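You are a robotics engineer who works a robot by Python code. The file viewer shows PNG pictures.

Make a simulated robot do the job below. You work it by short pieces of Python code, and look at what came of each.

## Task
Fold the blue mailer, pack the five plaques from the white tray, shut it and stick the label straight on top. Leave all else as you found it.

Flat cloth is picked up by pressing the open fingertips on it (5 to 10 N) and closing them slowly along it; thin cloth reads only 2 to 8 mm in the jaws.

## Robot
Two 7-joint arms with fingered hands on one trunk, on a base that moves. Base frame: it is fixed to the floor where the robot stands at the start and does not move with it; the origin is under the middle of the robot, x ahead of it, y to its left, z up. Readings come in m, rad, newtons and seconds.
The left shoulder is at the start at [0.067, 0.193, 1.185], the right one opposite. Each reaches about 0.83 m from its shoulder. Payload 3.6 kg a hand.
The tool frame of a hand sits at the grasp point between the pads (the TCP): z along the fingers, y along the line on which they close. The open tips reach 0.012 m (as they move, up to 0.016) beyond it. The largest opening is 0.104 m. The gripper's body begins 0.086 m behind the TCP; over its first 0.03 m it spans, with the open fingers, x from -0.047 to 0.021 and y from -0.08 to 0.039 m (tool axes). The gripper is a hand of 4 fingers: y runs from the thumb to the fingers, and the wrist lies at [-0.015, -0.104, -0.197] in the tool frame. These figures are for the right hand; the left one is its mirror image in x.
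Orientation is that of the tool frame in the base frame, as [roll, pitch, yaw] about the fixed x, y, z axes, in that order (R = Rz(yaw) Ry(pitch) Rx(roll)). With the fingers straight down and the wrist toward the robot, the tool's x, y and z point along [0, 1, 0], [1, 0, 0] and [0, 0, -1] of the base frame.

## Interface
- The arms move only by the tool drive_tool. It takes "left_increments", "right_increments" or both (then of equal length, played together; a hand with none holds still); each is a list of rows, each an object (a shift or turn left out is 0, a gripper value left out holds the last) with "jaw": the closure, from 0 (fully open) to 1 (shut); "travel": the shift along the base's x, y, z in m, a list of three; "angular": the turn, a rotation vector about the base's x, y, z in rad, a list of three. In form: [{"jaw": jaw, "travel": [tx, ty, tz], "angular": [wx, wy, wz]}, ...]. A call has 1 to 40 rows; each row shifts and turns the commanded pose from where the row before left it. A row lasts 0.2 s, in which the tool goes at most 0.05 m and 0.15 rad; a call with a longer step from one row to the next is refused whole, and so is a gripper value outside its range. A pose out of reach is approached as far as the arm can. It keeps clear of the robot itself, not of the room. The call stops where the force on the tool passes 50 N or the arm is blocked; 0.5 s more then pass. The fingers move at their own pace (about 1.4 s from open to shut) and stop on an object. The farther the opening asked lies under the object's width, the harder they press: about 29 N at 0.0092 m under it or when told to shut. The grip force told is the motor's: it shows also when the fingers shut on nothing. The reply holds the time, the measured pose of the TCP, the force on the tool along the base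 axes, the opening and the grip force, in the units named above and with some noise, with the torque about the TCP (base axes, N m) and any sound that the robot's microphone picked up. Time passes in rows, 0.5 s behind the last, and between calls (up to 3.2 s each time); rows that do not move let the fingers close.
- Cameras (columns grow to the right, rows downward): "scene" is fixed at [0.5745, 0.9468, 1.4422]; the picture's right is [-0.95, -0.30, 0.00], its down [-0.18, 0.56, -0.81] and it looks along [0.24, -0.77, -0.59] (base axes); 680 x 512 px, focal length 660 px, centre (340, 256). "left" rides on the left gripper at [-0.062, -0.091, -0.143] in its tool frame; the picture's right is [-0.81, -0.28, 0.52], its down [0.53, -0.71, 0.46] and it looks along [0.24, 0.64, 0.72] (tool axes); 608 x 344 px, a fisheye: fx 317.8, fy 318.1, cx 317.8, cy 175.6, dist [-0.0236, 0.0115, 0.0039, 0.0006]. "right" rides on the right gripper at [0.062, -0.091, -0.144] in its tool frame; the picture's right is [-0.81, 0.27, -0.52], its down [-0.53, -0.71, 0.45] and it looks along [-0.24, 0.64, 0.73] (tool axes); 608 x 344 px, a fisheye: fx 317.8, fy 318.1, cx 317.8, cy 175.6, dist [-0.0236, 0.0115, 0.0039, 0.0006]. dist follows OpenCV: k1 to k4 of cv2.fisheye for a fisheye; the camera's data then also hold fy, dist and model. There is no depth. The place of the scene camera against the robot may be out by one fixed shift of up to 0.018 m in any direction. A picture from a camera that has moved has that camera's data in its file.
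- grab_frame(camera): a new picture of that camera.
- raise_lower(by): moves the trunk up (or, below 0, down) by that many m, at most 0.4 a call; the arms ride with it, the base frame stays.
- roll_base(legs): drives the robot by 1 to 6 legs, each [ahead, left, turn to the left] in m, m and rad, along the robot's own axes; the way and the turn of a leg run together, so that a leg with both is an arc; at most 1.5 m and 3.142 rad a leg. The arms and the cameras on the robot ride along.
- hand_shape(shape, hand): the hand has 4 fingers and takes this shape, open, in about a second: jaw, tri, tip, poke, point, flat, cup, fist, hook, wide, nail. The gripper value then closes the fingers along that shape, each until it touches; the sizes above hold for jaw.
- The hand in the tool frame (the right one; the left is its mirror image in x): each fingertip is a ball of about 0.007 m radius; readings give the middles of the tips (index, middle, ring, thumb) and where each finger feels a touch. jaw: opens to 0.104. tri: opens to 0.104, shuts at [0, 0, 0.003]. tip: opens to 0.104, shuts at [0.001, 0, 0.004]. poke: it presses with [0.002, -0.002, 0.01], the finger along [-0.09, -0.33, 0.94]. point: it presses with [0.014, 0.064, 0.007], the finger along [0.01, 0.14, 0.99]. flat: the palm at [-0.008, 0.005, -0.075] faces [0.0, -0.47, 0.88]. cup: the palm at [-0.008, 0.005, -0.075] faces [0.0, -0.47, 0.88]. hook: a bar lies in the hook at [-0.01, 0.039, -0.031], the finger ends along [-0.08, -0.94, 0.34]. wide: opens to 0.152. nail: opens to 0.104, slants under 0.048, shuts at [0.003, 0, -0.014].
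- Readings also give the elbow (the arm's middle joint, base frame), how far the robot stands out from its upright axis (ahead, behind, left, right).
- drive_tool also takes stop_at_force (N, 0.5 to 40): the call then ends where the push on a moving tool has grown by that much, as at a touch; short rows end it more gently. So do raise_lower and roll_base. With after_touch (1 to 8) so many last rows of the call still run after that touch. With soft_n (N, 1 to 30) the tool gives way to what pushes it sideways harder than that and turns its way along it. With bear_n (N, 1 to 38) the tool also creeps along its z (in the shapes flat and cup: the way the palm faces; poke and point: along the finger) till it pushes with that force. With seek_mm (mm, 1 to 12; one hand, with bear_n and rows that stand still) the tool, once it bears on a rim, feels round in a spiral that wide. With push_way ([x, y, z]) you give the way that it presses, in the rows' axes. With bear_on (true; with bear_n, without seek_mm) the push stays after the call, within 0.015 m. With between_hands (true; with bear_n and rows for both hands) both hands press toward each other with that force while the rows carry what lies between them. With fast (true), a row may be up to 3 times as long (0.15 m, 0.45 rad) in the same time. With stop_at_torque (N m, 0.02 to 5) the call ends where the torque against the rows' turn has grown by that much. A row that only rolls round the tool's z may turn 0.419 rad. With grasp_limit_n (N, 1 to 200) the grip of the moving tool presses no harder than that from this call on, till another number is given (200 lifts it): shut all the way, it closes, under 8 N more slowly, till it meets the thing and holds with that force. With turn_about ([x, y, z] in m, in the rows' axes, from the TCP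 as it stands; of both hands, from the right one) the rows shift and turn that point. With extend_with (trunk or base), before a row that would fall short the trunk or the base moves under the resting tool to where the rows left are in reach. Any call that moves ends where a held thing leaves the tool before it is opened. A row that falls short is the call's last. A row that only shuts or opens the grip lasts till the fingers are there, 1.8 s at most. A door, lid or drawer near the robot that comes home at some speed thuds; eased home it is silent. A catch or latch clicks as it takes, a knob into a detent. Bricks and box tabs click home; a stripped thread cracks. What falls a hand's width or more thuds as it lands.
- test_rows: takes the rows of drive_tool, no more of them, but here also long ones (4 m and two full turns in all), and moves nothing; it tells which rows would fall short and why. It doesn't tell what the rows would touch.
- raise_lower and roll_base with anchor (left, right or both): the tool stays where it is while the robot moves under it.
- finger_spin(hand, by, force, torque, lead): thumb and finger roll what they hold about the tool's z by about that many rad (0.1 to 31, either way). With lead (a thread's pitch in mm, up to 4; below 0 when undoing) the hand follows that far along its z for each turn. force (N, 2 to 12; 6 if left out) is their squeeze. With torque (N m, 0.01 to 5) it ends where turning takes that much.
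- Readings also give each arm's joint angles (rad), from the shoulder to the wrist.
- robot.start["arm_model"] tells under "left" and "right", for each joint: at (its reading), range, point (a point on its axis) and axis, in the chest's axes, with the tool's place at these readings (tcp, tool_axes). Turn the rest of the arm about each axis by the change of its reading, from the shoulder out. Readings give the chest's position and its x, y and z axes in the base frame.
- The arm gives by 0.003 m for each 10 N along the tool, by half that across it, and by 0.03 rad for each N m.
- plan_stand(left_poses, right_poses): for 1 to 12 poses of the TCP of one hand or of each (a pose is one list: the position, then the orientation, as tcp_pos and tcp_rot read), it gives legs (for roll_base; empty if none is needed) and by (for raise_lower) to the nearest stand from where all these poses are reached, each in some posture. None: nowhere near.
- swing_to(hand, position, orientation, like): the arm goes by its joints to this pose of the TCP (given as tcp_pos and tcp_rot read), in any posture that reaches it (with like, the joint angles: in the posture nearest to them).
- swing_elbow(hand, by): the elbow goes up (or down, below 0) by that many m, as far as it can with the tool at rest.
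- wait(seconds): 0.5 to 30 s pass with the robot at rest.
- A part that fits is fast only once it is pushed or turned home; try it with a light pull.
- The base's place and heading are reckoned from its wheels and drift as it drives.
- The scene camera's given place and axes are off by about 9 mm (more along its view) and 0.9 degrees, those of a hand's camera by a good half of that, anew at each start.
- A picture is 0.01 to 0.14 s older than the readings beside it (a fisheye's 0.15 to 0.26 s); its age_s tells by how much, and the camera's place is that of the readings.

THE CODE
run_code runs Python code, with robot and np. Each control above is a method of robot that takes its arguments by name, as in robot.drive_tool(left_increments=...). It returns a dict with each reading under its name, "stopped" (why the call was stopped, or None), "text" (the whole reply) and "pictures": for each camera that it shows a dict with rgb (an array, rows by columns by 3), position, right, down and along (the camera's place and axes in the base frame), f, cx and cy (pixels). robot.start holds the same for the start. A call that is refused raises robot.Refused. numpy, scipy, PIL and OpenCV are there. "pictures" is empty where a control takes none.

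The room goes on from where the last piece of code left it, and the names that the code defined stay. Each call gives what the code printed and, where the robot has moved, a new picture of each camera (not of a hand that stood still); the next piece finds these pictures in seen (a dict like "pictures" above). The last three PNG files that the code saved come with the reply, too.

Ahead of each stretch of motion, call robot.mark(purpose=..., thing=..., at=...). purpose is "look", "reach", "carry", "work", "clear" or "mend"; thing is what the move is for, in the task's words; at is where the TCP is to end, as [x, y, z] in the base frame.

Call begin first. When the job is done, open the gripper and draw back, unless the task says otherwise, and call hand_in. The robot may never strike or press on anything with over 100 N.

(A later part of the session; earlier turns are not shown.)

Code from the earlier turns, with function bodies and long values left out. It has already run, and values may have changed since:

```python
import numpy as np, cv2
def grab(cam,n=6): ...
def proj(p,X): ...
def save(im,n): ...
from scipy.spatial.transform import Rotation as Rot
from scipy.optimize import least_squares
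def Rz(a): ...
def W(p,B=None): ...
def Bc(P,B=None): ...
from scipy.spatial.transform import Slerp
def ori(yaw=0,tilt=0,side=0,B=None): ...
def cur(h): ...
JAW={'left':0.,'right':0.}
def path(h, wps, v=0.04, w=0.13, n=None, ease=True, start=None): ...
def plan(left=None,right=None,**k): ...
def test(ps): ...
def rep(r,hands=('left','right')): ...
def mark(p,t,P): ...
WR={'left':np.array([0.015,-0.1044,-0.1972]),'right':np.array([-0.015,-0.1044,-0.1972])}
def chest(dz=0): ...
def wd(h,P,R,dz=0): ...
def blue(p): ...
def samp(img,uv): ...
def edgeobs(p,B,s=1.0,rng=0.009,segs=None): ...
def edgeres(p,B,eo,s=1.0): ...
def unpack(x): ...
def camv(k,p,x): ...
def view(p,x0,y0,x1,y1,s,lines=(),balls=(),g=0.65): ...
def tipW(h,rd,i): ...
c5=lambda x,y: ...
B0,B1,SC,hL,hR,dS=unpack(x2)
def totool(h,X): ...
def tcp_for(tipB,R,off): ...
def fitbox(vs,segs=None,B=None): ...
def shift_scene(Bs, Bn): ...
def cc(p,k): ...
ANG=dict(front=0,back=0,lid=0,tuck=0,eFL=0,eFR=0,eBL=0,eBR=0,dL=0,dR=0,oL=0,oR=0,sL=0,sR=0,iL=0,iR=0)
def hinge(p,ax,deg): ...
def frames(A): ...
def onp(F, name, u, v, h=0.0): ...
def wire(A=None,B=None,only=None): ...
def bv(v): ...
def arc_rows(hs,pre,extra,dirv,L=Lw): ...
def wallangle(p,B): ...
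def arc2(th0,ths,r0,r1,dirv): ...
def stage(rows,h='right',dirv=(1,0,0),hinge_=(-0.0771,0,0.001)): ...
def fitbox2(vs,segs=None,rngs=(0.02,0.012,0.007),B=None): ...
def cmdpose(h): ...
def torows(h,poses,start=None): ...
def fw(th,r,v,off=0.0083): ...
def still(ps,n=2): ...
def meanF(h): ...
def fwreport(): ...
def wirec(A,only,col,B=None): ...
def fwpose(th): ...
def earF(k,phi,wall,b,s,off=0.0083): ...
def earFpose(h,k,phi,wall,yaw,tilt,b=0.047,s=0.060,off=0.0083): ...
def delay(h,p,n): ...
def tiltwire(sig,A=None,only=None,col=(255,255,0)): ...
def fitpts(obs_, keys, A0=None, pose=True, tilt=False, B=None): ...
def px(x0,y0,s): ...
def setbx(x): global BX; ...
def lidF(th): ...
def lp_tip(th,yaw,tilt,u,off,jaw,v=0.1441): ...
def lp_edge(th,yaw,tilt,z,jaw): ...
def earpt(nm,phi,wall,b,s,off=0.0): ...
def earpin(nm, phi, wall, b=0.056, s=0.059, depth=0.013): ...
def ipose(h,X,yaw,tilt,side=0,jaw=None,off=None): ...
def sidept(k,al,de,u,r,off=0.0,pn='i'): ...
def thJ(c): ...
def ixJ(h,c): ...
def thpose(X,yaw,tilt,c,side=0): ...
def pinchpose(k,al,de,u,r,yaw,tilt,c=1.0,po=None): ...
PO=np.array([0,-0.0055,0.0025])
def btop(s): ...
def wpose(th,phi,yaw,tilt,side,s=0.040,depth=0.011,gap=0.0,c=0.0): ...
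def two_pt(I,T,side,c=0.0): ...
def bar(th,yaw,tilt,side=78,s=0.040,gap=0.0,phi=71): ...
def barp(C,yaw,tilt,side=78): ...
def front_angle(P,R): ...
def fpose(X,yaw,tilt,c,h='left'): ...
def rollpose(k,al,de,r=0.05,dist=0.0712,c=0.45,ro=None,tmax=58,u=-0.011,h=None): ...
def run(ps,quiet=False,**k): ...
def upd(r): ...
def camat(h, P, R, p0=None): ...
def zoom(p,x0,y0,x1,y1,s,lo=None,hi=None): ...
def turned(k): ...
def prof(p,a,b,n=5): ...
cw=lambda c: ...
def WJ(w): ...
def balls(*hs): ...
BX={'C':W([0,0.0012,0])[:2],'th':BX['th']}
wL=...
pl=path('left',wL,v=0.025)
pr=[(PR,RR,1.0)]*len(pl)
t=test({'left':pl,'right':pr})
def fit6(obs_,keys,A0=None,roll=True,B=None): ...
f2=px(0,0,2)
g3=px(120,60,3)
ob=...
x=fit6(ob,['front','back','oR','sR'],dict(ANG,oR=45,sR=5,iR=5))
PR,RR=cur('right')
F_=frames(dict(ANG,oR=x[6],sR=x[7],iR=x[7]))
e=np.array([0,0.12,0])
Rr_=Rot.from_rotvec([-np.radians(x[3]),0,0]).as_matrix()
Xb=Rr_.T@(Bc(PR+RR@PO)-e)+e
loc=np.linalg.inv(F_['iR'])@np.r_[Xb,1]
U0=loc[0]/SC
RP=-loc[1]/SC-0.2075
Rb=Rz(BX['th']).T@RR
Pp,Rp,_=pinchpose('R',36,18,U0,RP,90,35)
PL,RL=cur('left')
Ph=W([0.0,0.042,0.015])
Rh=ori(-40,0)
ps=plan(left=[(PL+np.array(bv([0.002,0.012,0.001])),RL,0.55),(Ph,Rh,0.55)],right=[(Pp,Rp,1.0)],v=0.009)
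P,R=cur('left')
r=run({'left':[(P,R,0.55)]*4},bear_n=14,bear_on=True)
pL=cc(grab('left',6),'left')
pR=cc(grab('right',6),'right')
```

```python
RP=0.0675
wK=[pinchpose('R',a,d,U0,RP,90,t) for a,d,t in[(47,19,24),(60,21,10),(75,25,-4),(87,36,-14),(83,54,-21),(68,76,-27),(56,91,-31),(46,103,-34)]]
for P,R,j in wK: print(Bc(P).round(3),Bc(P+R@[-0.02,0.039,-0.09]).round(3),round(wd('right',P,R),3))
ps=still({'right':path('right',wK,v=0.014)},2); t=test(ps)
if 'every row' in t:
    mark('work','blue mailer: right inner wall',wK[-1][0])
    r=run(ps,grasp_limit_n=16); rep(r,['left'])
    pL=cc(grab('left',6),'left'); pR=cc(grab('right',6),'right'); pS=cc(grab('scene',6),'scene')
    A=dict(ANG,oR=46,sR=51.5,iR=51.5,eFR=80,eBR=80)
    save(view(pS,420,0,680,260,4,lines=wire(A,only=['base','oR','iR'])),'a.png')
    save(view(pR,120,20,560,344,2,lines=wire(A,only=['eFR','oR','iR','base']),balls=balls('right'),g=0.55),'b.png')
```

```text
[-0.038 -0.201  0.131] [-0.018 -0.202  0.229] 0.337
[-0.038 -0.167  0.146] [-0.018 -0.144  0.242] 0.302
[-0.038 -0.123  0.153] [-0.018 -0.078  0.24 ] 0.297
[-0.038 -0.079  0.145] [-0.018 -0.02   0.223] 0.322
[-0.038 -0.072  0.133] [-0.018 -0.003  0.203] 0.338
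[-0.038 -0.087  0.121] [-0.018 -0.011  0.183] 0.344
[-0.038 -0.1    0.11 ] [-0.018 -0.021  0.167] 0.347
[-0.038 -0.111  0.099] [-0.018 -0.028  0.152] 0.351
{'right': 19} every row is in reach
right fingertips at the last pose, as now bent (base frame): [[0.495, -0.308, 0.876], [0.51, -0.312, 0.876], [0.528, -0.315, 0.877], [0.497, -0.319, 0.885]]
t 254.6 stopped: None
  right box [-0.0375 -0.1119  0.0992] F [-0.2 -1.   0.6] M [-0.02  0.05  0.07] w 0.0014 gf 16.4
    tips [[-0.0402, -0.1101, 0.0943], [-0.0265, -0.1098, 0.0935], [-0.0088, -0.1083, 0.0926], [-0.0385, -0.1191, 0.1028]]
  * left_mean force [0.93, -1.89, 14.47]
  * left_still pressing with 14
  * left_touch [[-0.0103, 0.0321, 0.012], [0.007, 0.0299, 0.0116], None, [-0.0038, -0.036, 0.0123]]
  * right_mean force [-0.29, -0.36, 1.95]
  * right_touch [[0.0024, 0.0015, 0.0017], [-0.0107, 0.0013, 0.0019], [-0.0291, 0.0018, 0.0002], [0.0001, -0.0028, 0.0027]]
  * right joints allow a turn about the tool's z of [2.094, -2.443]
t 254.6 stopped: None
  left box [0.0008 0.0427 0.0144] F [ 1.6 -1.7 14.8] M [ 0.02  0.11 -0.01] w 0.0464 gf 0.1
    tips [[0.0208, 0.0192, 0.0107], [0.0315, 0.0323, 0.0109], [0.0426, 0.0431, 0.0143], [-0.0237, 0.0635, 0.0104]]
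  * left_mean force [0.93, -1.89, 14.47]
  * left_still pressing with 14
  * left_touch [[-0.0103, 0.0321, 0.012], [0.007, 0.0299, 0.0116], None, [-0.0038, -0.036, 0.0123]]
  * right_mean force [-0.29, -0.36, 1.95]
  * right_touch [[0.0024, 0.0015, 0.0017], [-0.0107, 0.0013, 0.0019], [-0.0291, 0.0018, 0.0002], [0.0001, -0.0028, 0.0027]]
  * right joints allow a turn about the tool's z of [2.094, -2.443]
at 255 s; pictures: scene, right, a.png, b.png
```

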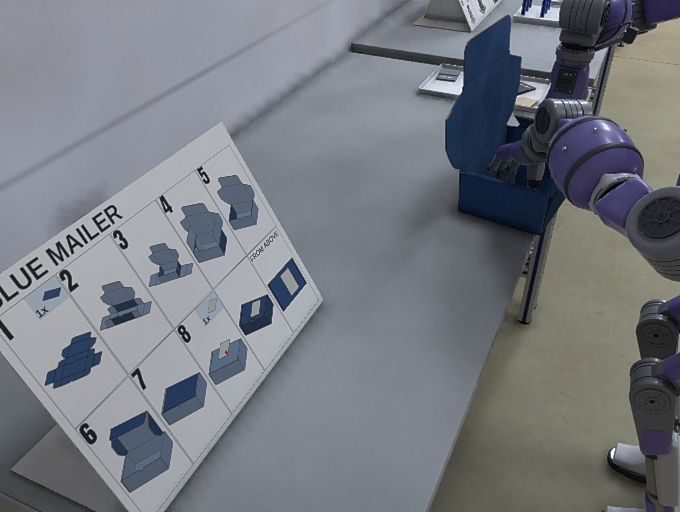

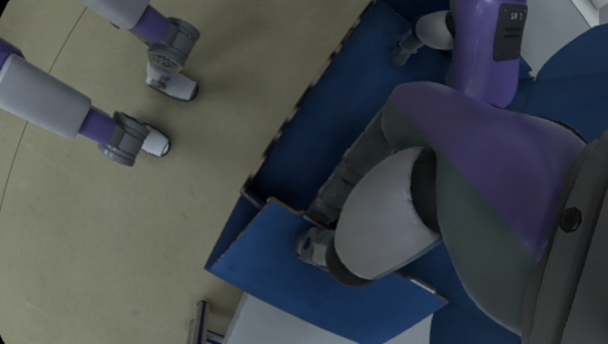

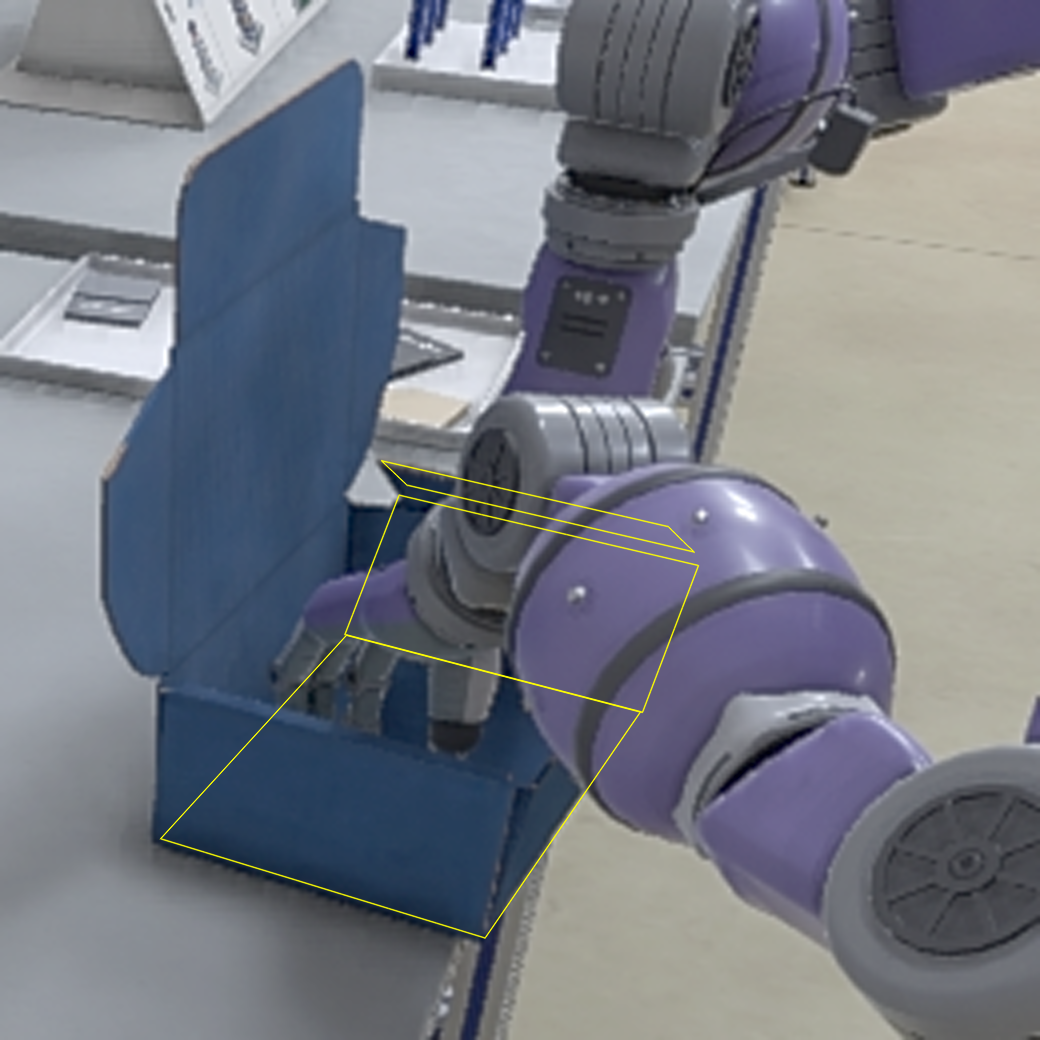

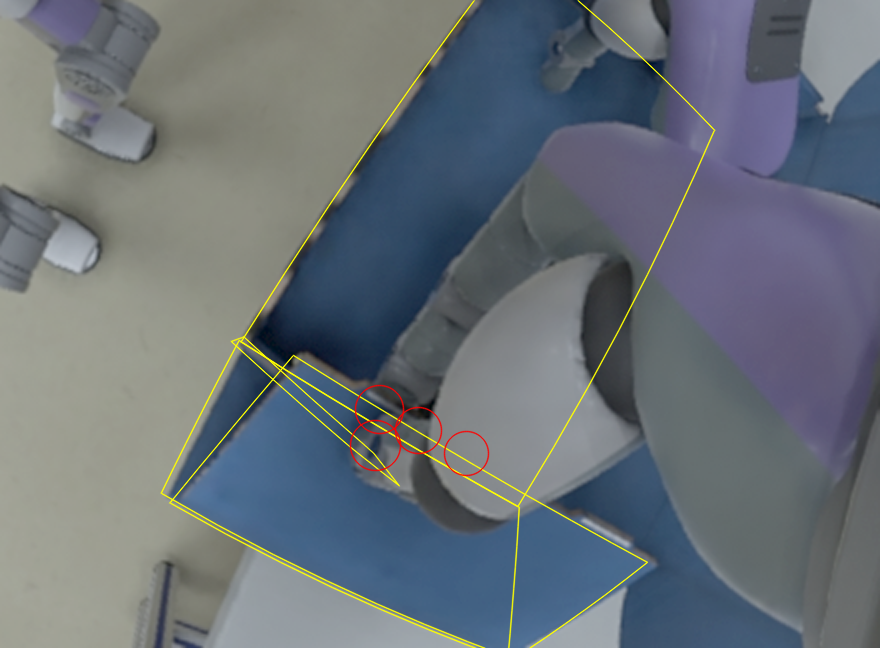

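```python
wa=[pinchpose('R',47,82,U0,RP,90,-25),pinchpose('R',47,64,U0,RP,90,-13)]
pa=path('right',wa,v=0.016)
Pa,Ra,_=wa[-1]
fR=lambda X,t,c=0.45:fpose(X,90,t,c,'right')
wb=WJ([(Pa+np.array(bv([0,-0.004,0.012])),ori(90,-9),0.6),fR([-0.035,-0.142,0.166],2),fR([-0.024,-0.185,0.168],22),fR([-0.014,-0.206,0.142],42),fR([-0.011,-0.200,0.116],54)])
pb=[(Pa,Ra,cw(0.65))]
j0=JAW['right']; JAW['right']=cw(0.65); pb+=path('right',wb,v=0.028,start=(Pa,Ra)); JAW['right']=j0
for P,R,j in pb: c_=1-(1-j)*0.152/0.104; print(Bc(P+R@ixJ('right',c_)).round(3),Bc(P+R@thJ(c_)).round(3))
ps={'right':pa+pb}; t=test(ps)
if 'every row' in t:
    mark('reach','blue mailer: right inner wall',wb[-1][0])
    r=run(ps); rep(r,['left'])
    pR=cc(grab('right',6),'right'); pS=cc(grab('scene',6),'scene')
    A=dict(ANG,oR=44,sR=26.5,iR=26.5,eFR=80,eBR=80)
    save(view(pS,420,0,680,260,4,lines=wire(A,only=['base','oR','iR'])),'a.png')
    save(view(pR,120,20,560,344,2,lines=wire(A,only=['eFR','oR','iR','base']),balls=balls('right'),g=0.55),'b.png')
```

```text
[-0.044 -0.122  0.121] [-0.038 -0.171  0.134]
[-0.044 -0.122  0.133] [-0.038 -0.178  0.143]
[-0.038 -0.134  0.159] [-0.032 -0.201  0.162]
[-0.033 -0.151  0.168] [-0.027 -0.222  0.162]
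[-0.028 -0.168  0.169] [-0.022 -0.239  0.154]
[-0.025 -0.183  0.168] [-0.019 -0.251  0.144]
[-0.021 -0.193  0.164] [-0.015 -0.257  0.131]
[-0.017 -0.202  0.153] [-0.011 -0.261  0.112]
[-0.014 -0.206  0.141] [-0.008 -0.26   0.092]
[-0.012 -0.204  0.125] [-0.006 -0.25   0.07 ]
[-0.011 -0.2    0.116] [-0.005 -0.243  0.058]
{'right': 16} every row is in reach
right fingertips at the last pose, as now bent (base frame): [[0.501, -0.422, 0.874], [0.514, -0.424, 0.874], [0.531, -0.428, 0.875], [0.501, -0.431, 0.865]]
t 259.4 stopped: None
  right box [-0.0038 -0.2241  0.0913] F [ 0.1 -0.2 -0.5] M [ 0.01  0.   -0.02] w 0.0566 gf 0.1
    tips [[-0.01, -0.2003, 0.1179], [0.0072, -0.1998, 0.1186], [0.0242, -0.2028, 0.1206], [-0.0036, -0.2425, 0.0597]]
  * left_still pressing with 14
  * left_touch [[-0.0099, 0.0322, 0.0122], None, None, [-0.0041, -0.0352, 0.012]]
  * right joints allow a turn about the tool's z of [1.745, -1.92]
t 259.4 stopped: None
  left box [0.0009 0.043  0.0141] F [ 0.4 -0.4 13.7] M [ 0.    0.1  -0.03] w 0.0467 gf 0.1
    tips [[0.0209, 0.0195, 0.0103], [0.0312, 0.0326, 0.01], [0.0428, 0.0433, 0.0139], [-0.0228, 0.0629, 0.0112]]
  * left_still pressing with 14
  * left_touch [[-0.0099, 0.0322, 0.0122], None, None, [-0.0041, -0.0352, 0.012]]
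  * right joints allow a turn about the tool's z of [1.745, -1.92]
at 259 s; pictures: scene, right, a.png, b.png
```

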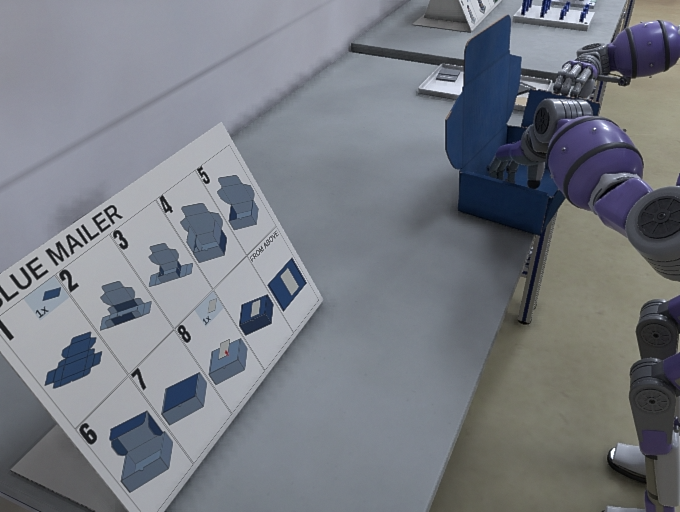

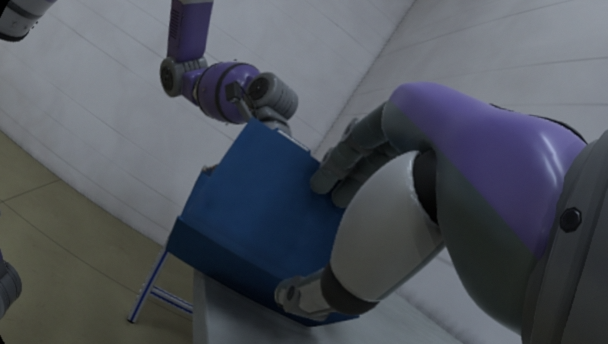

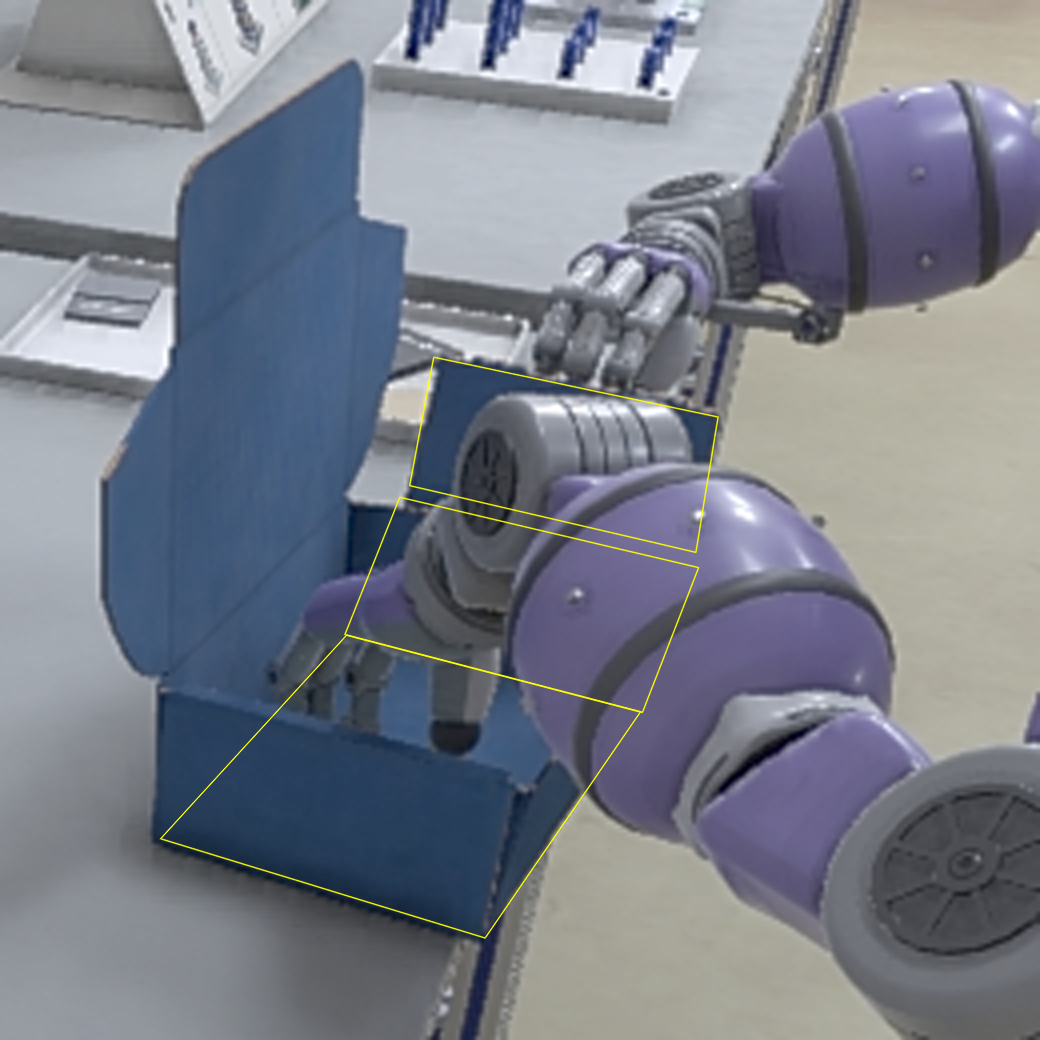

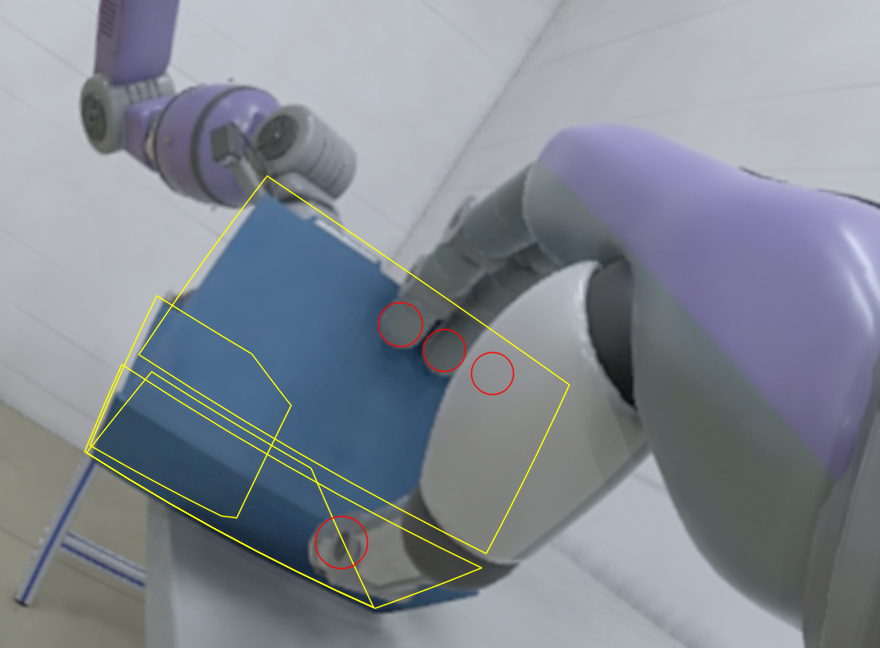

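```python
wM=WJ([rollpose('R',a,d) for a,d in[(36,57),(43,62),(52,70),(62,77),(72,82),(81,86),(88,90)]])
for P,R,j in wM: print(Bc(P+R@ixJ('right',0.45)),Bc(P+R@thJ(0.45)),Bc(P+R@WR['right']))
ps=still(plan(right=wM,v=0.009),1); t=test(ps)
if 'every row' in t:
    mark('work','blue mailer: right side wall',wM[-1][0])
    r=run(ps,stop_at_force=9); rep(r,['left'])
    pR=cc(grab('right',6),'right'); pS=cc(grab('scene',6),'scene'); pL=cc(grab('left',6),'left')
    A=dict(ANG,oR=88,sR=45,iR=45,eFR=88,eBR=88)
    save(view(pL,220,0,560,220,3,lines=wire(A,only=['base','oR','iR']),g=0.5),'a.png')
    save(view(pR,120,100,460,344,3,lines=wire(A,only=['oR','iR','base']),balls=balls('right'),g=0.55),'b.png')
```

```text
[-0.0109 -0.1923  0.1042] [-0.0049 -0.2314  0.0435] [ 0.0101 -0.4367  0.0919]
[-0.0109 -0.1745  0.1122] [-0.0049 -0.2136  0.0515] [ 0.0101 -0.4189  0.0998]
[-0.0109 -0.1493  0.1172] [-0.0049 -0.1884  0.0565] [ 0.0101 -0.3937  0.1048]
[-0.0109 -0.1233  0.1169] [-0.0049 -0.1624  0.0562] [ 0.0101 -0.3677  0.1045]
[-0.0109 -0.1001  0.1122] [-0.0049 -0.1474  0.0576] [ 0.0101 -0.3438  0.1343]
[-0.0109 -0.0813  0.1044] [-0.0049 -0.1379  0.0596] [ 0.0101 -0.3166  0.1716]
[-0.0109 -0.068   0.0954] [-0.0049 -0.1305  0.0594] [ 0.0101 -0.2909  0.1964]
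{'right': 18} every row is in reach
right fingertips at the last pose, as now bent (base frame): [[0.535, -0.273, 0.876], [0.551, -0.278, 0.876], [0.567, -0.284, 0.879], [0.525, -0.336, 0.84]]
t 265.2 stopped: None
  right box [-0.0062 -0.0989  0.0799] F [ 0.2 -1.9  1.2] M [ 0.03 -0.01 -0.03] w 0.057 gf 0.1
    tips [[-0.0131, -0.0674, 0.095], [0.0049, -0.0658, 0.0953], [0.0219, -0.0678, 0.0985], [-0.006, -0.1284, 0.0582]]
  * left_still pressing with 14
  * left_touch [[-0.0101, 0.0313, 0.012], [0.0067, 0.0294, 0.012], None, [-0.0036, -0.0351, 0.0119]]
  * right_touch [None, [-0.009, 0.0342, 0.012], None, None]
  * right joints allow a turn about the tool's z of [0.349, -2.967]
t 265.2 stopped: None
  left box [0.0004 0.0447 0.013 ] F [-0.2 -2.8 12.3] M [-0.05  0.1   0.04] w 0.0475 gf 0.0
    tips [[0.0204, 0.0212, 0.0092], [0.0306, 0.0343, 0.0088], [0.0422, 0.045, 0.0128], [-0.0234, 0.0646, 0.0101]]
  * left_still pressing with 14
  * left_touch [[-0.0101, 0.0313, 0.012], [0.0067, 0.0294, 0.012], None, [-0.0036, -0.0351, 0.0119]]
  * right_touch [None, [-0.009, 0.0342, 0.012], None, None]
  * right joints allow a turn about the tool's z of [0.349, -2.967]
at 265 s; pictures: scene, right, a.png, b.png
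```

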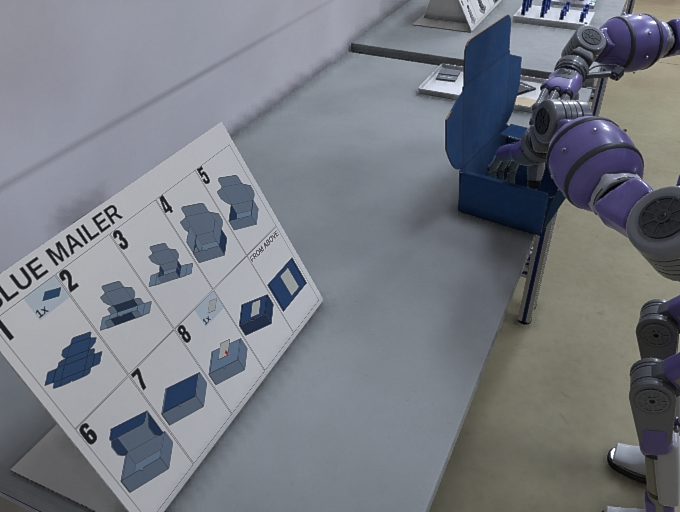

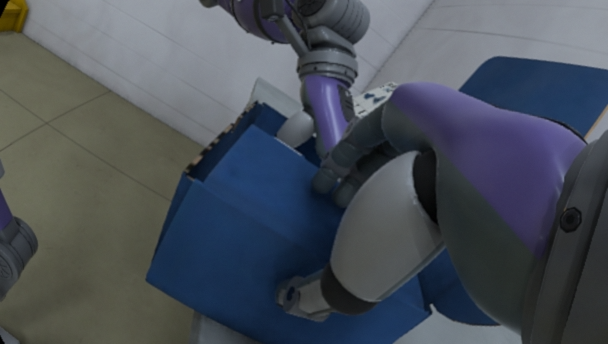

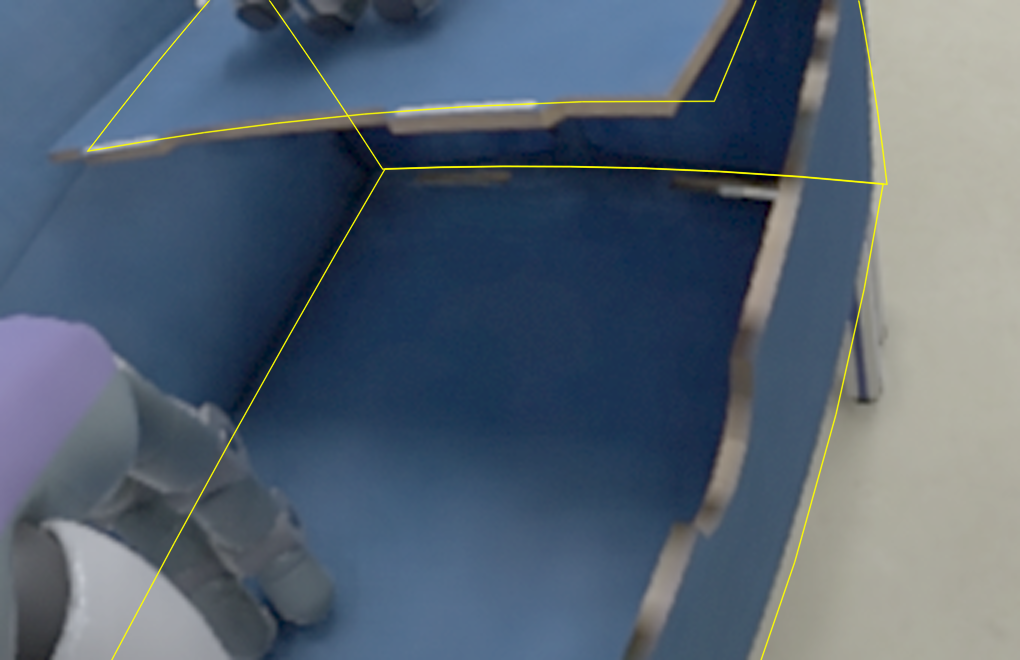

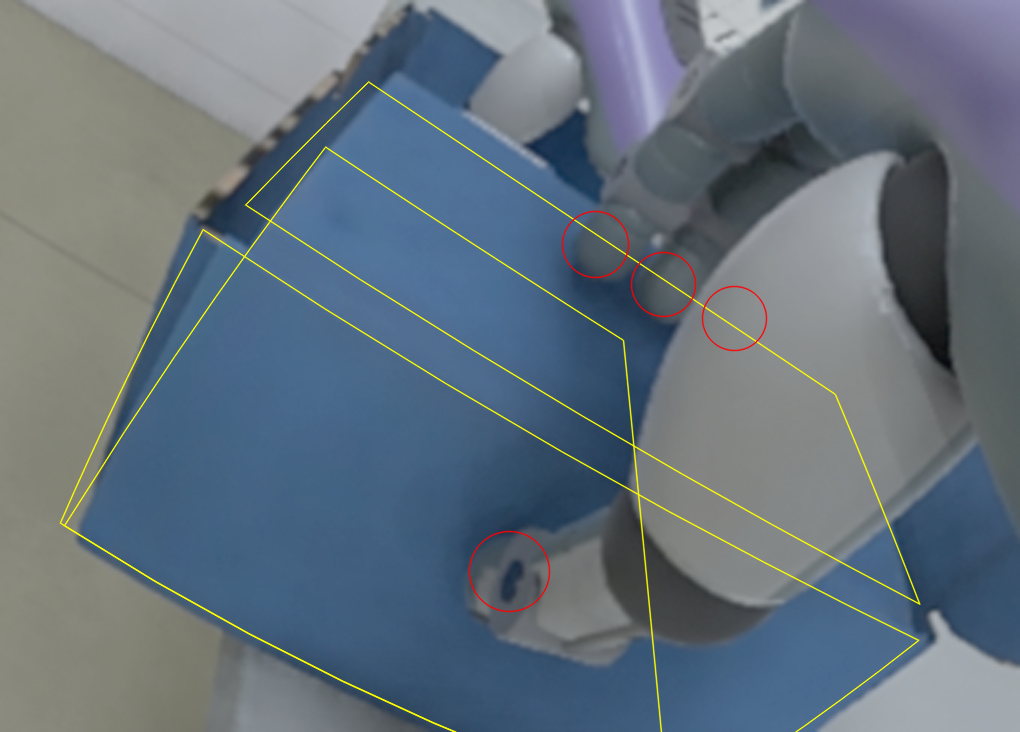

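```python
f3=px(220,0,3); g3=px(120,100,3)
ob=[(pL,'iR',(-0.0715,-0.283),f3(675,110)),(pL,'iR',(0.0715,-0.283),f3(52,156)),(pL,'base',(0.056,-0.1135),f3(420,181)),(pL,'base',(0.026,-0.1135),f3(512,178)),(pL,'base',(-0.026,-0.1135),f3(672,187)),
    (pR,'oR',(-0.0785,-0.12),g3(78,540)),(pR,'oR',(-0.0785,-0.2005),g3(222,238)),(pR,'oR',(0.0785,-0.2005),g3(933,640)),(pR,'iR',(-0.0715,-0.283),g3(398,73))]
x=fit6(ob,['oR','sR'],A,roll=False)
x_l=fit6(ob[:5],['sR'],A,roll=False); x_r=fit6(ob[5:],['oR','sR'],A,roll=False)
```

```text
du dv [ 0.0045 -0.0011] yaw -0.20 roll -0.00 {'oR': 91.5, 'sR': 42.1} res [-0.9, -2.3, 3.1, -0.1, 0.9, -0.6, -1.8, 0.3, 0.7, -1.1, -0.7, -1.2, 3.9, -1.5, -2.2, -1.8, -1.2, 1.7]
du dv [0.0053 0.0026] yaw -0.85 roll 0.00 {'sR': 44.3} res [-0.8, -1.3, 5.3, -1.3, 0.0, 1.8, -2.7, 3.0, 0.0, 2.4]
du dv [ 0.0041 -0.0014] yaw -0.05 roll 0.00 {'oR': 89.8, 'sR': 42.1} res [-1.2, -0.7, 1.7, 0.8, -1.2, 0.8, -0.5, -0.3]
at 265 s; pictures: none, as the robot has not moved
```

```python
setbx([0.0045,0.0,-0.2])
UU=-0.014
sch=[(89,101,0.057),(89.5,115,0.051),(90,130,0.044),(90,148,0.036),(90,164,0.029),(90,180,0.030)]
wN=[rollpose('R',a_,d_,r=rr,ro=ro,u=UU) for (a_,d_,ro),rr in zip(sch,[0.051,0.052,0.053,0.054,0.055,0.052])]
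for P,R,j in wN: print(Bc(P+R@ixJ('right',j)),Bc(P+R@thJ(j)),round(j,2),np.degrees(np.arcsin((Rz(BX['th']).T@R)[2,1])).round(1),round(wd('right',P,R),3))
pr=path('right',WJ(wN),v=0.006); pr+=[(pr[-1][0],pr[-1][1],1.0)]*5
t=test({'right':pr})
if 'every row' in t:
    mark('work','blue mailer: right inner wall',wN[-1][0])
    r=run({'right':pr},grasp_limit_n=28); rep(r,['left']); print(r['text'])
    pR=cc(grab('right',6),'right'); pL=cc(grab('left',20),'left')
    save(zoom(pL,320,0,510,110,6),'a.png')
    save(view(pR,120,100,460,344,3,g=0.55),'b.png')
```

```text
{'C': array([ 0.5663, -0.213 ]), 'th': np.float64(-0.2619039614940089)} -15.005991631363537
[-0.0139 -0.0642  0.0843] [-0.0079 -0.1285  0.0583] 0.48 22.8 0.373
[-0.0139 -0.0639  0.0703] [-0.0079 -0.1279  0.0524] 0.51 16.5 0.369
[-0.0139 -0.0677  0.0559] [-0.0079 -0.1273  0.0455] 0.56 10.8 0.368
[-0.0139 -0.0776  0.0414] [-0.0079 -0.1273  0.0376] 0.67 5.5 0.369
[-0.0139 -0.0899  0.0314] [-0.0079 -0.1272  0.0306] 0.79 2.7 0.371
[-0.0139 -0.1046  0.0291] [-0.0079 -0.1271  0.0316] 0.93 -3.8 0.368
{'right': 16} every row is in reach
right fingertips at the last pose, as now bent (base frame): [[0.534, -0.288, 0.81], [0.55, -0.292, 0.809], [0.567, -0.296, 0.813], [0.521, -0.359, 0.815]]
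t 267.8 stopped: stopped in row 11 (right hand): the held thing left the tool; the commanded pose is now the measured one
  right box [-0.0054 -0.112   0.0339] F [0.2 0.1 0.5] M [-0.01  0.02 -0.04] w 0.0262 gf 10.4
    tips [[-0.0116, -0.0919, 0.0299], [0.0056, -0.0919, 0.0303], [0.0215, -0.088, 0.0337], [-0.0054, -0.127, 0.0313]]
  * left_still pressing with 14
  * left_touch [[-0.0105, 0.0323, 0.0119], [0.0086, 0.0295, 0.0121], None, [-0.003, -0.0372, 0.0112]]
  * right_touch [[0.0056, 0.0142, 0.0049], None, None, [0.0009, -0.0072, 0.0016]]
  * right joints allow a turn about the tool's z of [2.443, -3.142]
  * stopped in row 11 (right hand) the held thing left the tool; the commanded pose is now the measured one
t 267.8 stopped: stopped in row 11 (right hand): the held thing left the tool; the commanded pose is now the measured one
  left box [-0.0042  0.0445  0.0129] F [ 0.2 -1.5 12.2] M [-0.17 -0.2  -0.05] w 0.0487 gf 0.0
    tips [[0.016, 0.0211, 0.0093], [0.0269, 0.0329, 0.0088], [0.0377, 0.045, 0.013], [-0.0305, 0.0659, 0.0104]]
  * left_still pressing with 14
  * left_touch [[-0.0105, 0.0323, 0.0119], [0.0086, 0.0295, 0.0121], None, [-0.003, -0.0372, 0.0112]]
  * right_touch [[0.0056, 0.0142, 0.0049], None, None, [0.0009, -0.0072, 0.0016]]
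  * right joints allow a turn about the tool's z of [2.443, -3.142]
  * stopped in row 11 (right hand) the held thing left the tool; the commanded pose is now the measured one
time_s: 267.8
left_tcp_pos: [0.5738, -0.1689, 0.7946]
left_tcp_rot: [3.133, -0.003, 0.621]
left_force: [-0.2, -1.5, 12.2]
left_still pressing with: 14
left_moment: [-0.22, -0.15, -0.05]
left_gripper_width: 0.0487
left_finger_force: 0.0
left_shape: jaw
left_fingertips: [[-0.0053, 0.0304, 0.0038], [0.0107, 0.0313, 0.0044], [0.027, 0.032, 0.0003], [-0.0002, -0.034, 0.0022]]
left_touch: [[-0.0105, 0.0323, 0.0119], [0.0086, 0.0295, 0.0121], -, [-0.003, -0.0372, 0.0112]]
left_joint angles: [0.848, 0.757, -0.845, 2.107, 0.684, -1.072, 0.169]
left_elbow: [0.3749, 0.1738, 0.9699]
right_tcp_pos: [0.5321, -0.3198, 0.8156]
right_tcp_rot: [3.132, -0.005, 2.872]
right_force: [0.2, 0.0, 0.5]
right_moment: [-0.01, 0.02, -0.04]
right_gripper_width: 0.0262
right_finger_force: 10.4
right_shape: wide
right_fingertips: [[0.0064, 0.0201, 0.0042], [-0.0108, 0.0202, 0.0037], [-0.0267, 0.0242, 0.0003], [-0.0001, -0.015, 0.0025]]
right_touch: [[0.0056, 0.0142, 0.0049], -, -, [0.0009, -0.0072, 0.0016]]
right_joint angles: [1.079, 0.836, -0.979, 2.014, 1.281, -1.063, -0.536]
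right_elbow: [0.3074, -0.6233, 1.0104]
right joints allow a turn about the tool's z of: [2.443, -3.142]
trunk travel left (down, up): [-0.418, 0.118]
robot x, y, heading: [0.15, -0.191, -0.125]
stands out: [0.483, 0.26, 0.466, 0.483]
chest position: [0.1997, -0.199, 1.195]
chest axes: [[0.8864, -0.1147, -0.4485], [0.1285, 0.9917, 0.0003], [0.4448, -0.0579, 0.8938]]
stopped in row 11 (right hand): the held thing left the tool; the commanded pose is now the measured one
at 268 s; pictures: scene, right, a.png, b.png
```

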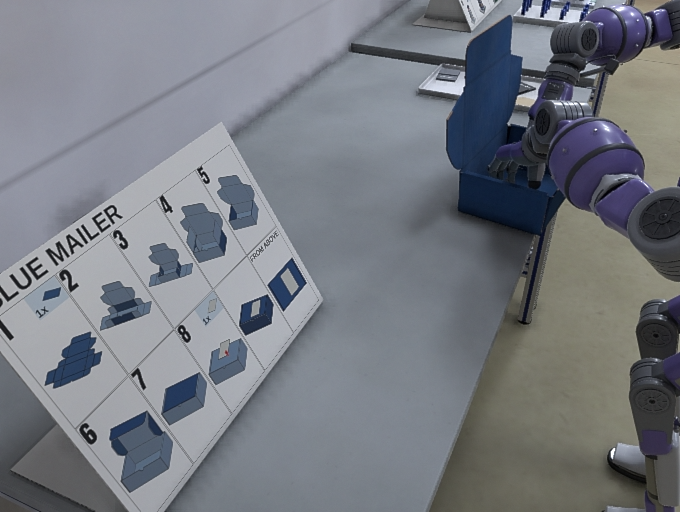

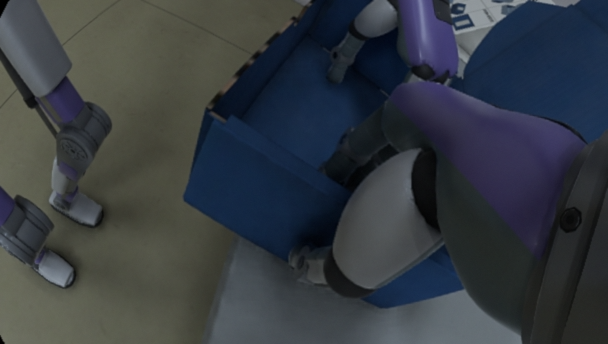

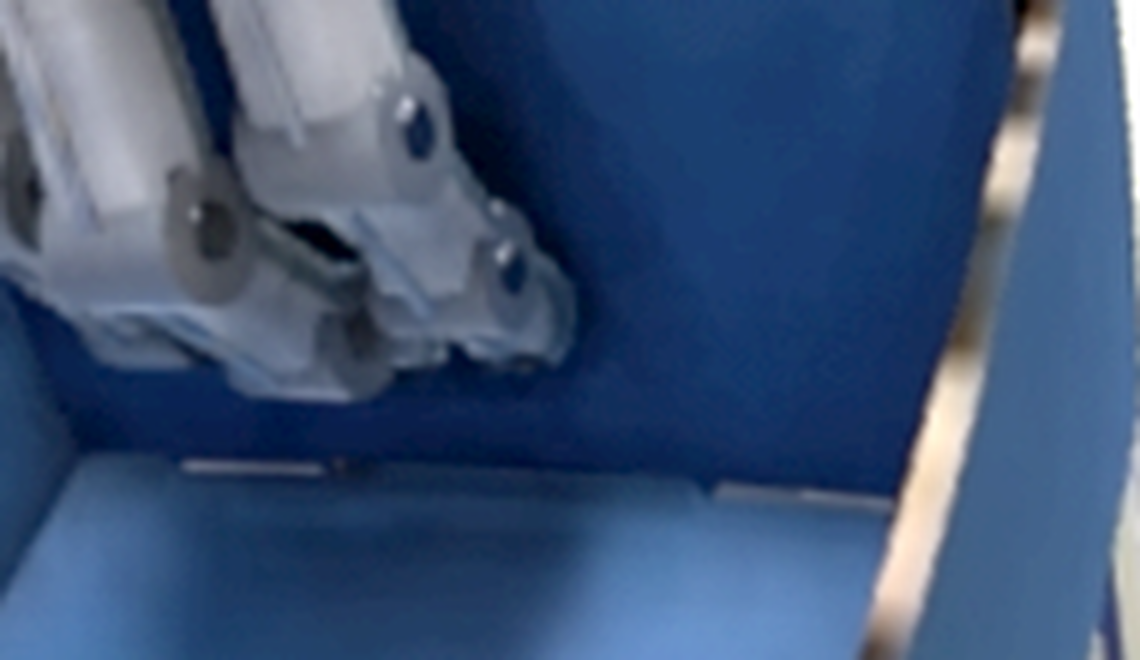

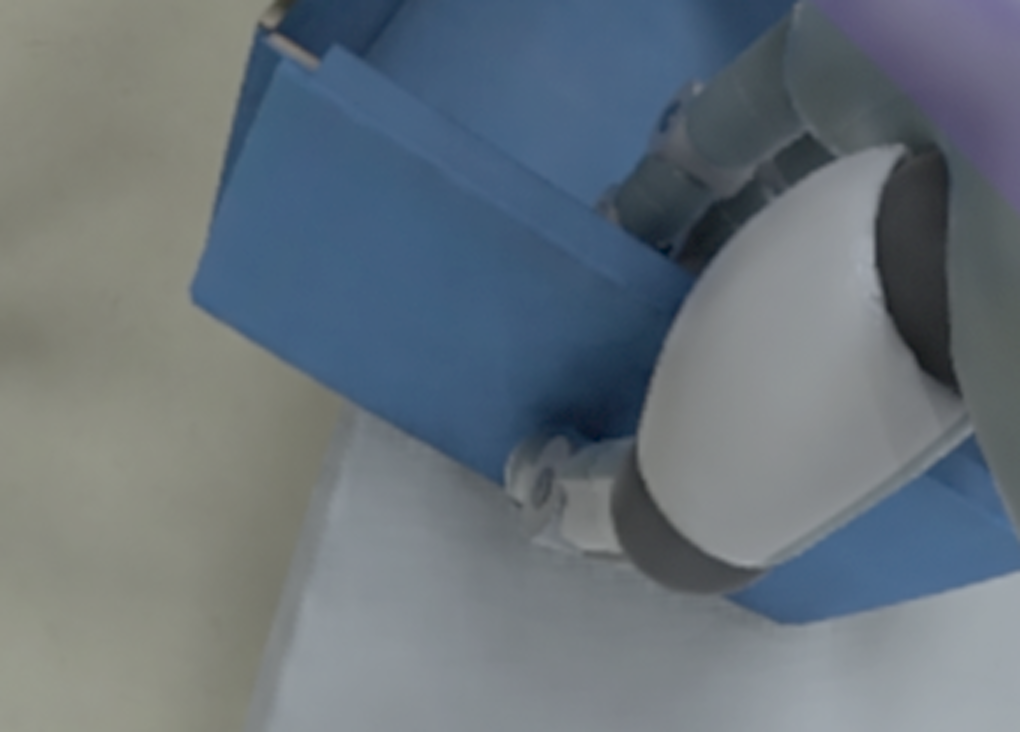

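```python
print(JAW); pLa=pL
P,R=cur('right'); Pe,Re,_=wN[-1]
JAW['right']=0.9
pr=[((P+Pe)/2,Slerp([0,1],Rot.from_matrix([R,Re]))(0.5).as_matrix(),1.0),(Pe,Re,1.0)]+[(Pe,Re,1.0)]*4
r=run({'right':pr},grasp_limit_n=28); print(r['text'][-300:])
pR=cc(grab('right',6),'right'); pL=cc(grab('left',20),'left')
save(np.vstack([zoom(pLa,320,55,490,100,7),zoom(pL,320,55,490,100,7)]),'a.png')
save(view(pR,120,100,460,344,3,g=0.55),'b.png')
```

```text
{'left': 0.55, 'right': 0.9499207918843338}
t 269.6 stopped: None
  right box [-0.0073 -0.1171  0.0343] F [ 1.7 -4.7  0.1] M [ 0.11 -0.02 -0.06] w 0.0176 gf 23.8
    tips [[-0.0133, -0.1065, 0.0318], [0.0026, -0.1041, 0.0311], [0.0204, -0.101, 0.0347], [-0.0062, -0.1254, 0.0354]]
  * left_mean force [-0.91, -0.71, 14.09]
  * left_still pressing with 14
  * left_touch [[-0.0098, 0.0325, 0.0117], [0.0073, 0.0289, 0.0117], None, [-0.0025, -0.0368, 0.0118]]
  * right_mean force [3.1, 2.03, 0.24]
  * right_touch [[0.006, 0.0071, 0.0031], [-0.0105, 0.0069, 0.0019], None, [0.0001, -0.0027, 0.0008]]
  * right joints allow a turn about the tool's z of [2.443, -3.142]
ut the tool's z of: [2.443, -3.142]
trunk travel left (down, up): [-0.418, 0.118]
robot x, y, heading: [0.15, -0.191, -0.125]
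stands out: [0.483, 0.26, 0.466, 0.478]
chest position: [0.1998, -0.1989, 1.195]
chest axes: [[0.8864, -0.1148, -0.4486], [0.1286, 0.9917, 0.0003], [0.4448, -0.0579, 0.8938]]
at 270 s; pictures: scene, right, left, a.png, b.png
```

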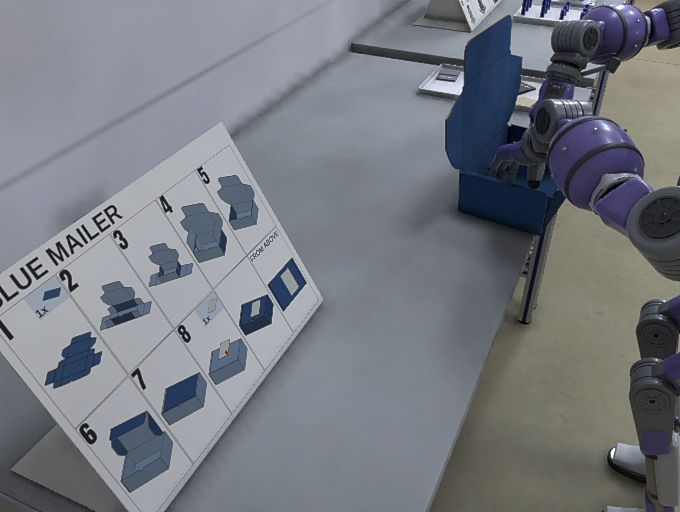

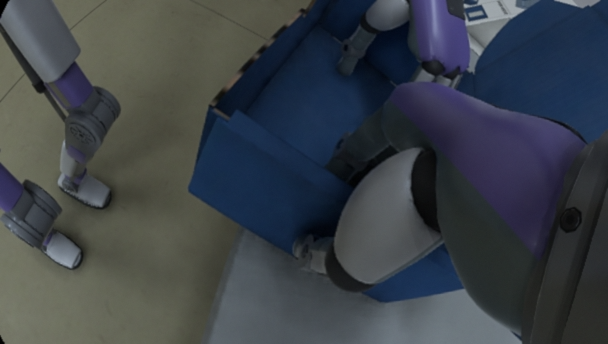

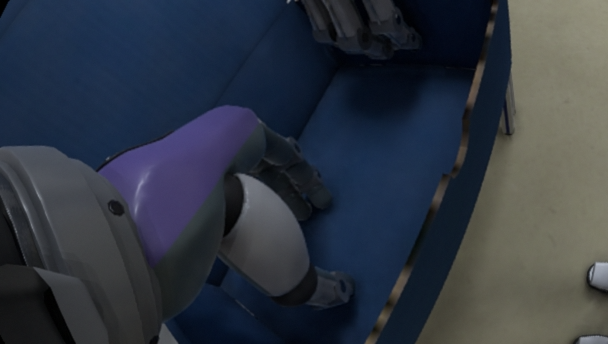

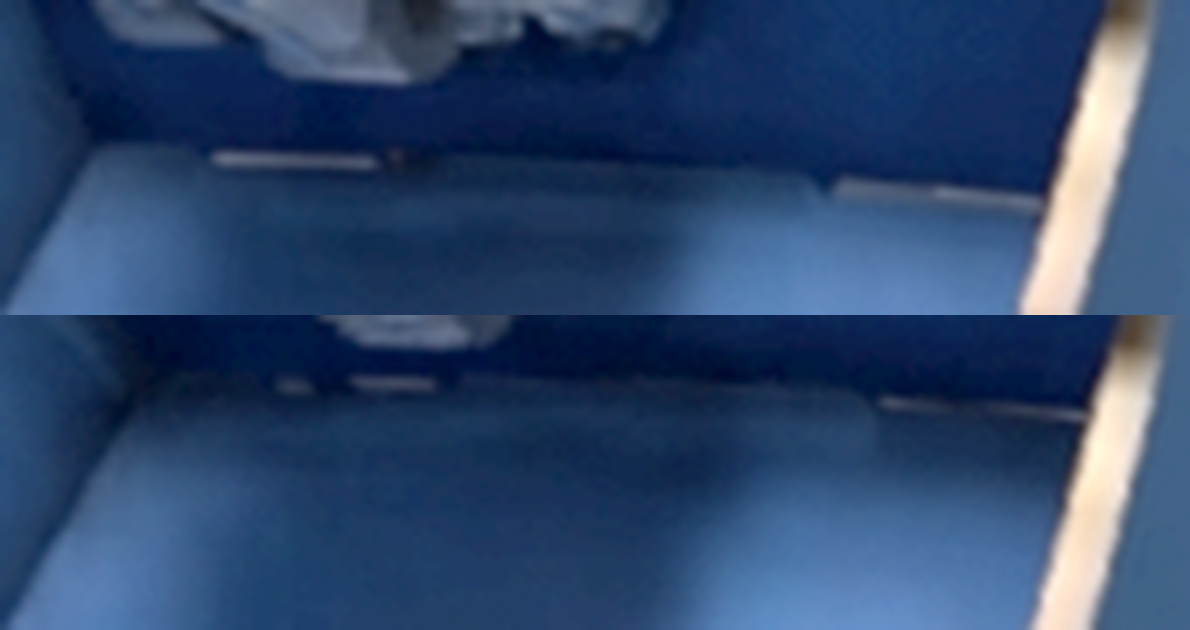

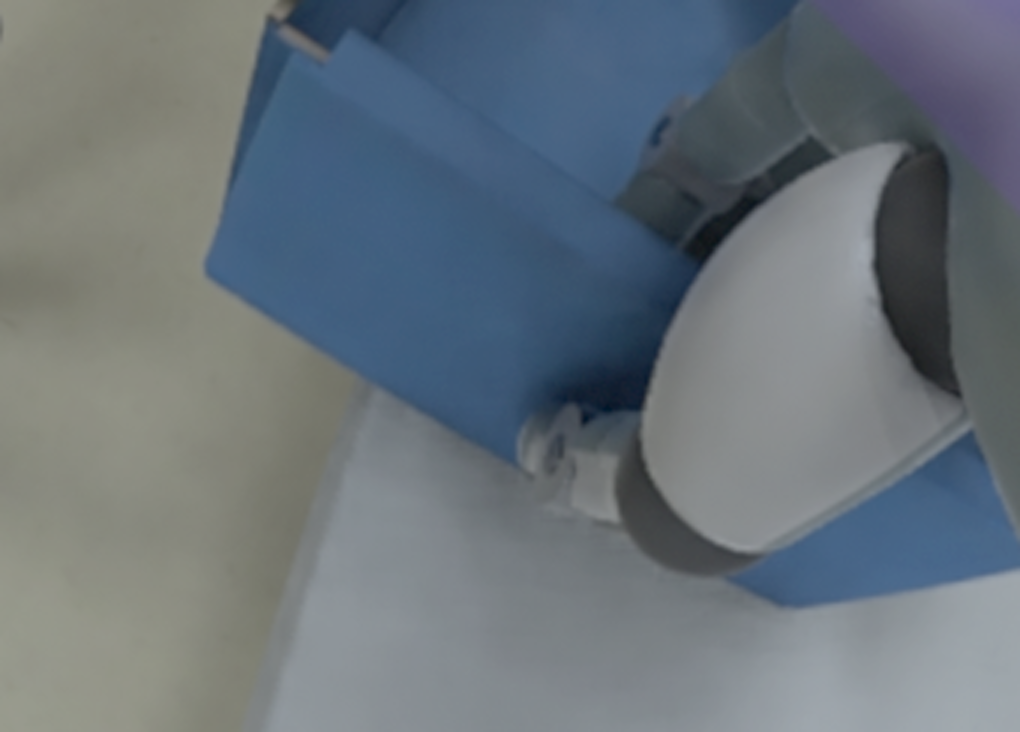

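```python
P,R=cur('right'); pLb=pL
R2_=ori(90,1)
pr=[(P+np.array(bv([0,0.0003,0.0015*k])),Slerp([0,1],Rot.from_matrix([R,R2_]))(k/3).as_matrix(),1.0) for k in (1,2,3)]
pr+=[pr[-1]]*5
r=run({'right':pr},grasp_limit_n=40); print(r['text'][-200:])
pL=cc(grab('left',20),'left')
save(np.vstack([zoom(pLb,320,45,490,90,7),zoom(pL,320,45,490,90,7)]),'a.png')
```

```text
t 271.9 stopped: None
  right box [-0.007  -0.1147  0.0384] F [ 0.4 -1.8 -6.2] M [-0.01 -0.04 -0.03] w 0.0089 gf 29.7
    tips [[-0.0167, -0.1042, 0.0362], [0.0043, -0.1039, 0.036], [0.0199, -0.1032, 0.0391], [-0.0093, -0.1212, 0.037]]
  * left_mean force [0.31, 0.91, 14.27]
  * left_still pressing with 14
  * left_touch [[-0.0099, 0.0303, 0.0124], [0.0071, 0.0291, 0.0119], None, [-0.004, -0.0356, 0.0122]]
  * right_mean force [-0.8, -2.34, -5.48]
  * right_touch [[0.0102, 0.0077, 0.0033], [-0.0114, 0.0059, 0.0016], [-0.0269, 0.0061, -0.0007], [0.0016, -0.0037, 0.001]]
  * right joints allow a turn about the tool's z of [2.443, -3.142]
g: [0.1501, -0.1909, -0.125]
stands out: [0.484, 0.26, 0.466, 0.486]
chest position: [0.2, -0.1989, 1.195]
chest axes: [[0.8863, -0.1147, -0.4487], [0.1284, 0.9917, 0.0002], [0.4449, -0.0578, 0.8937]]
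at 272 s; pictures: scene, right, a.png
```

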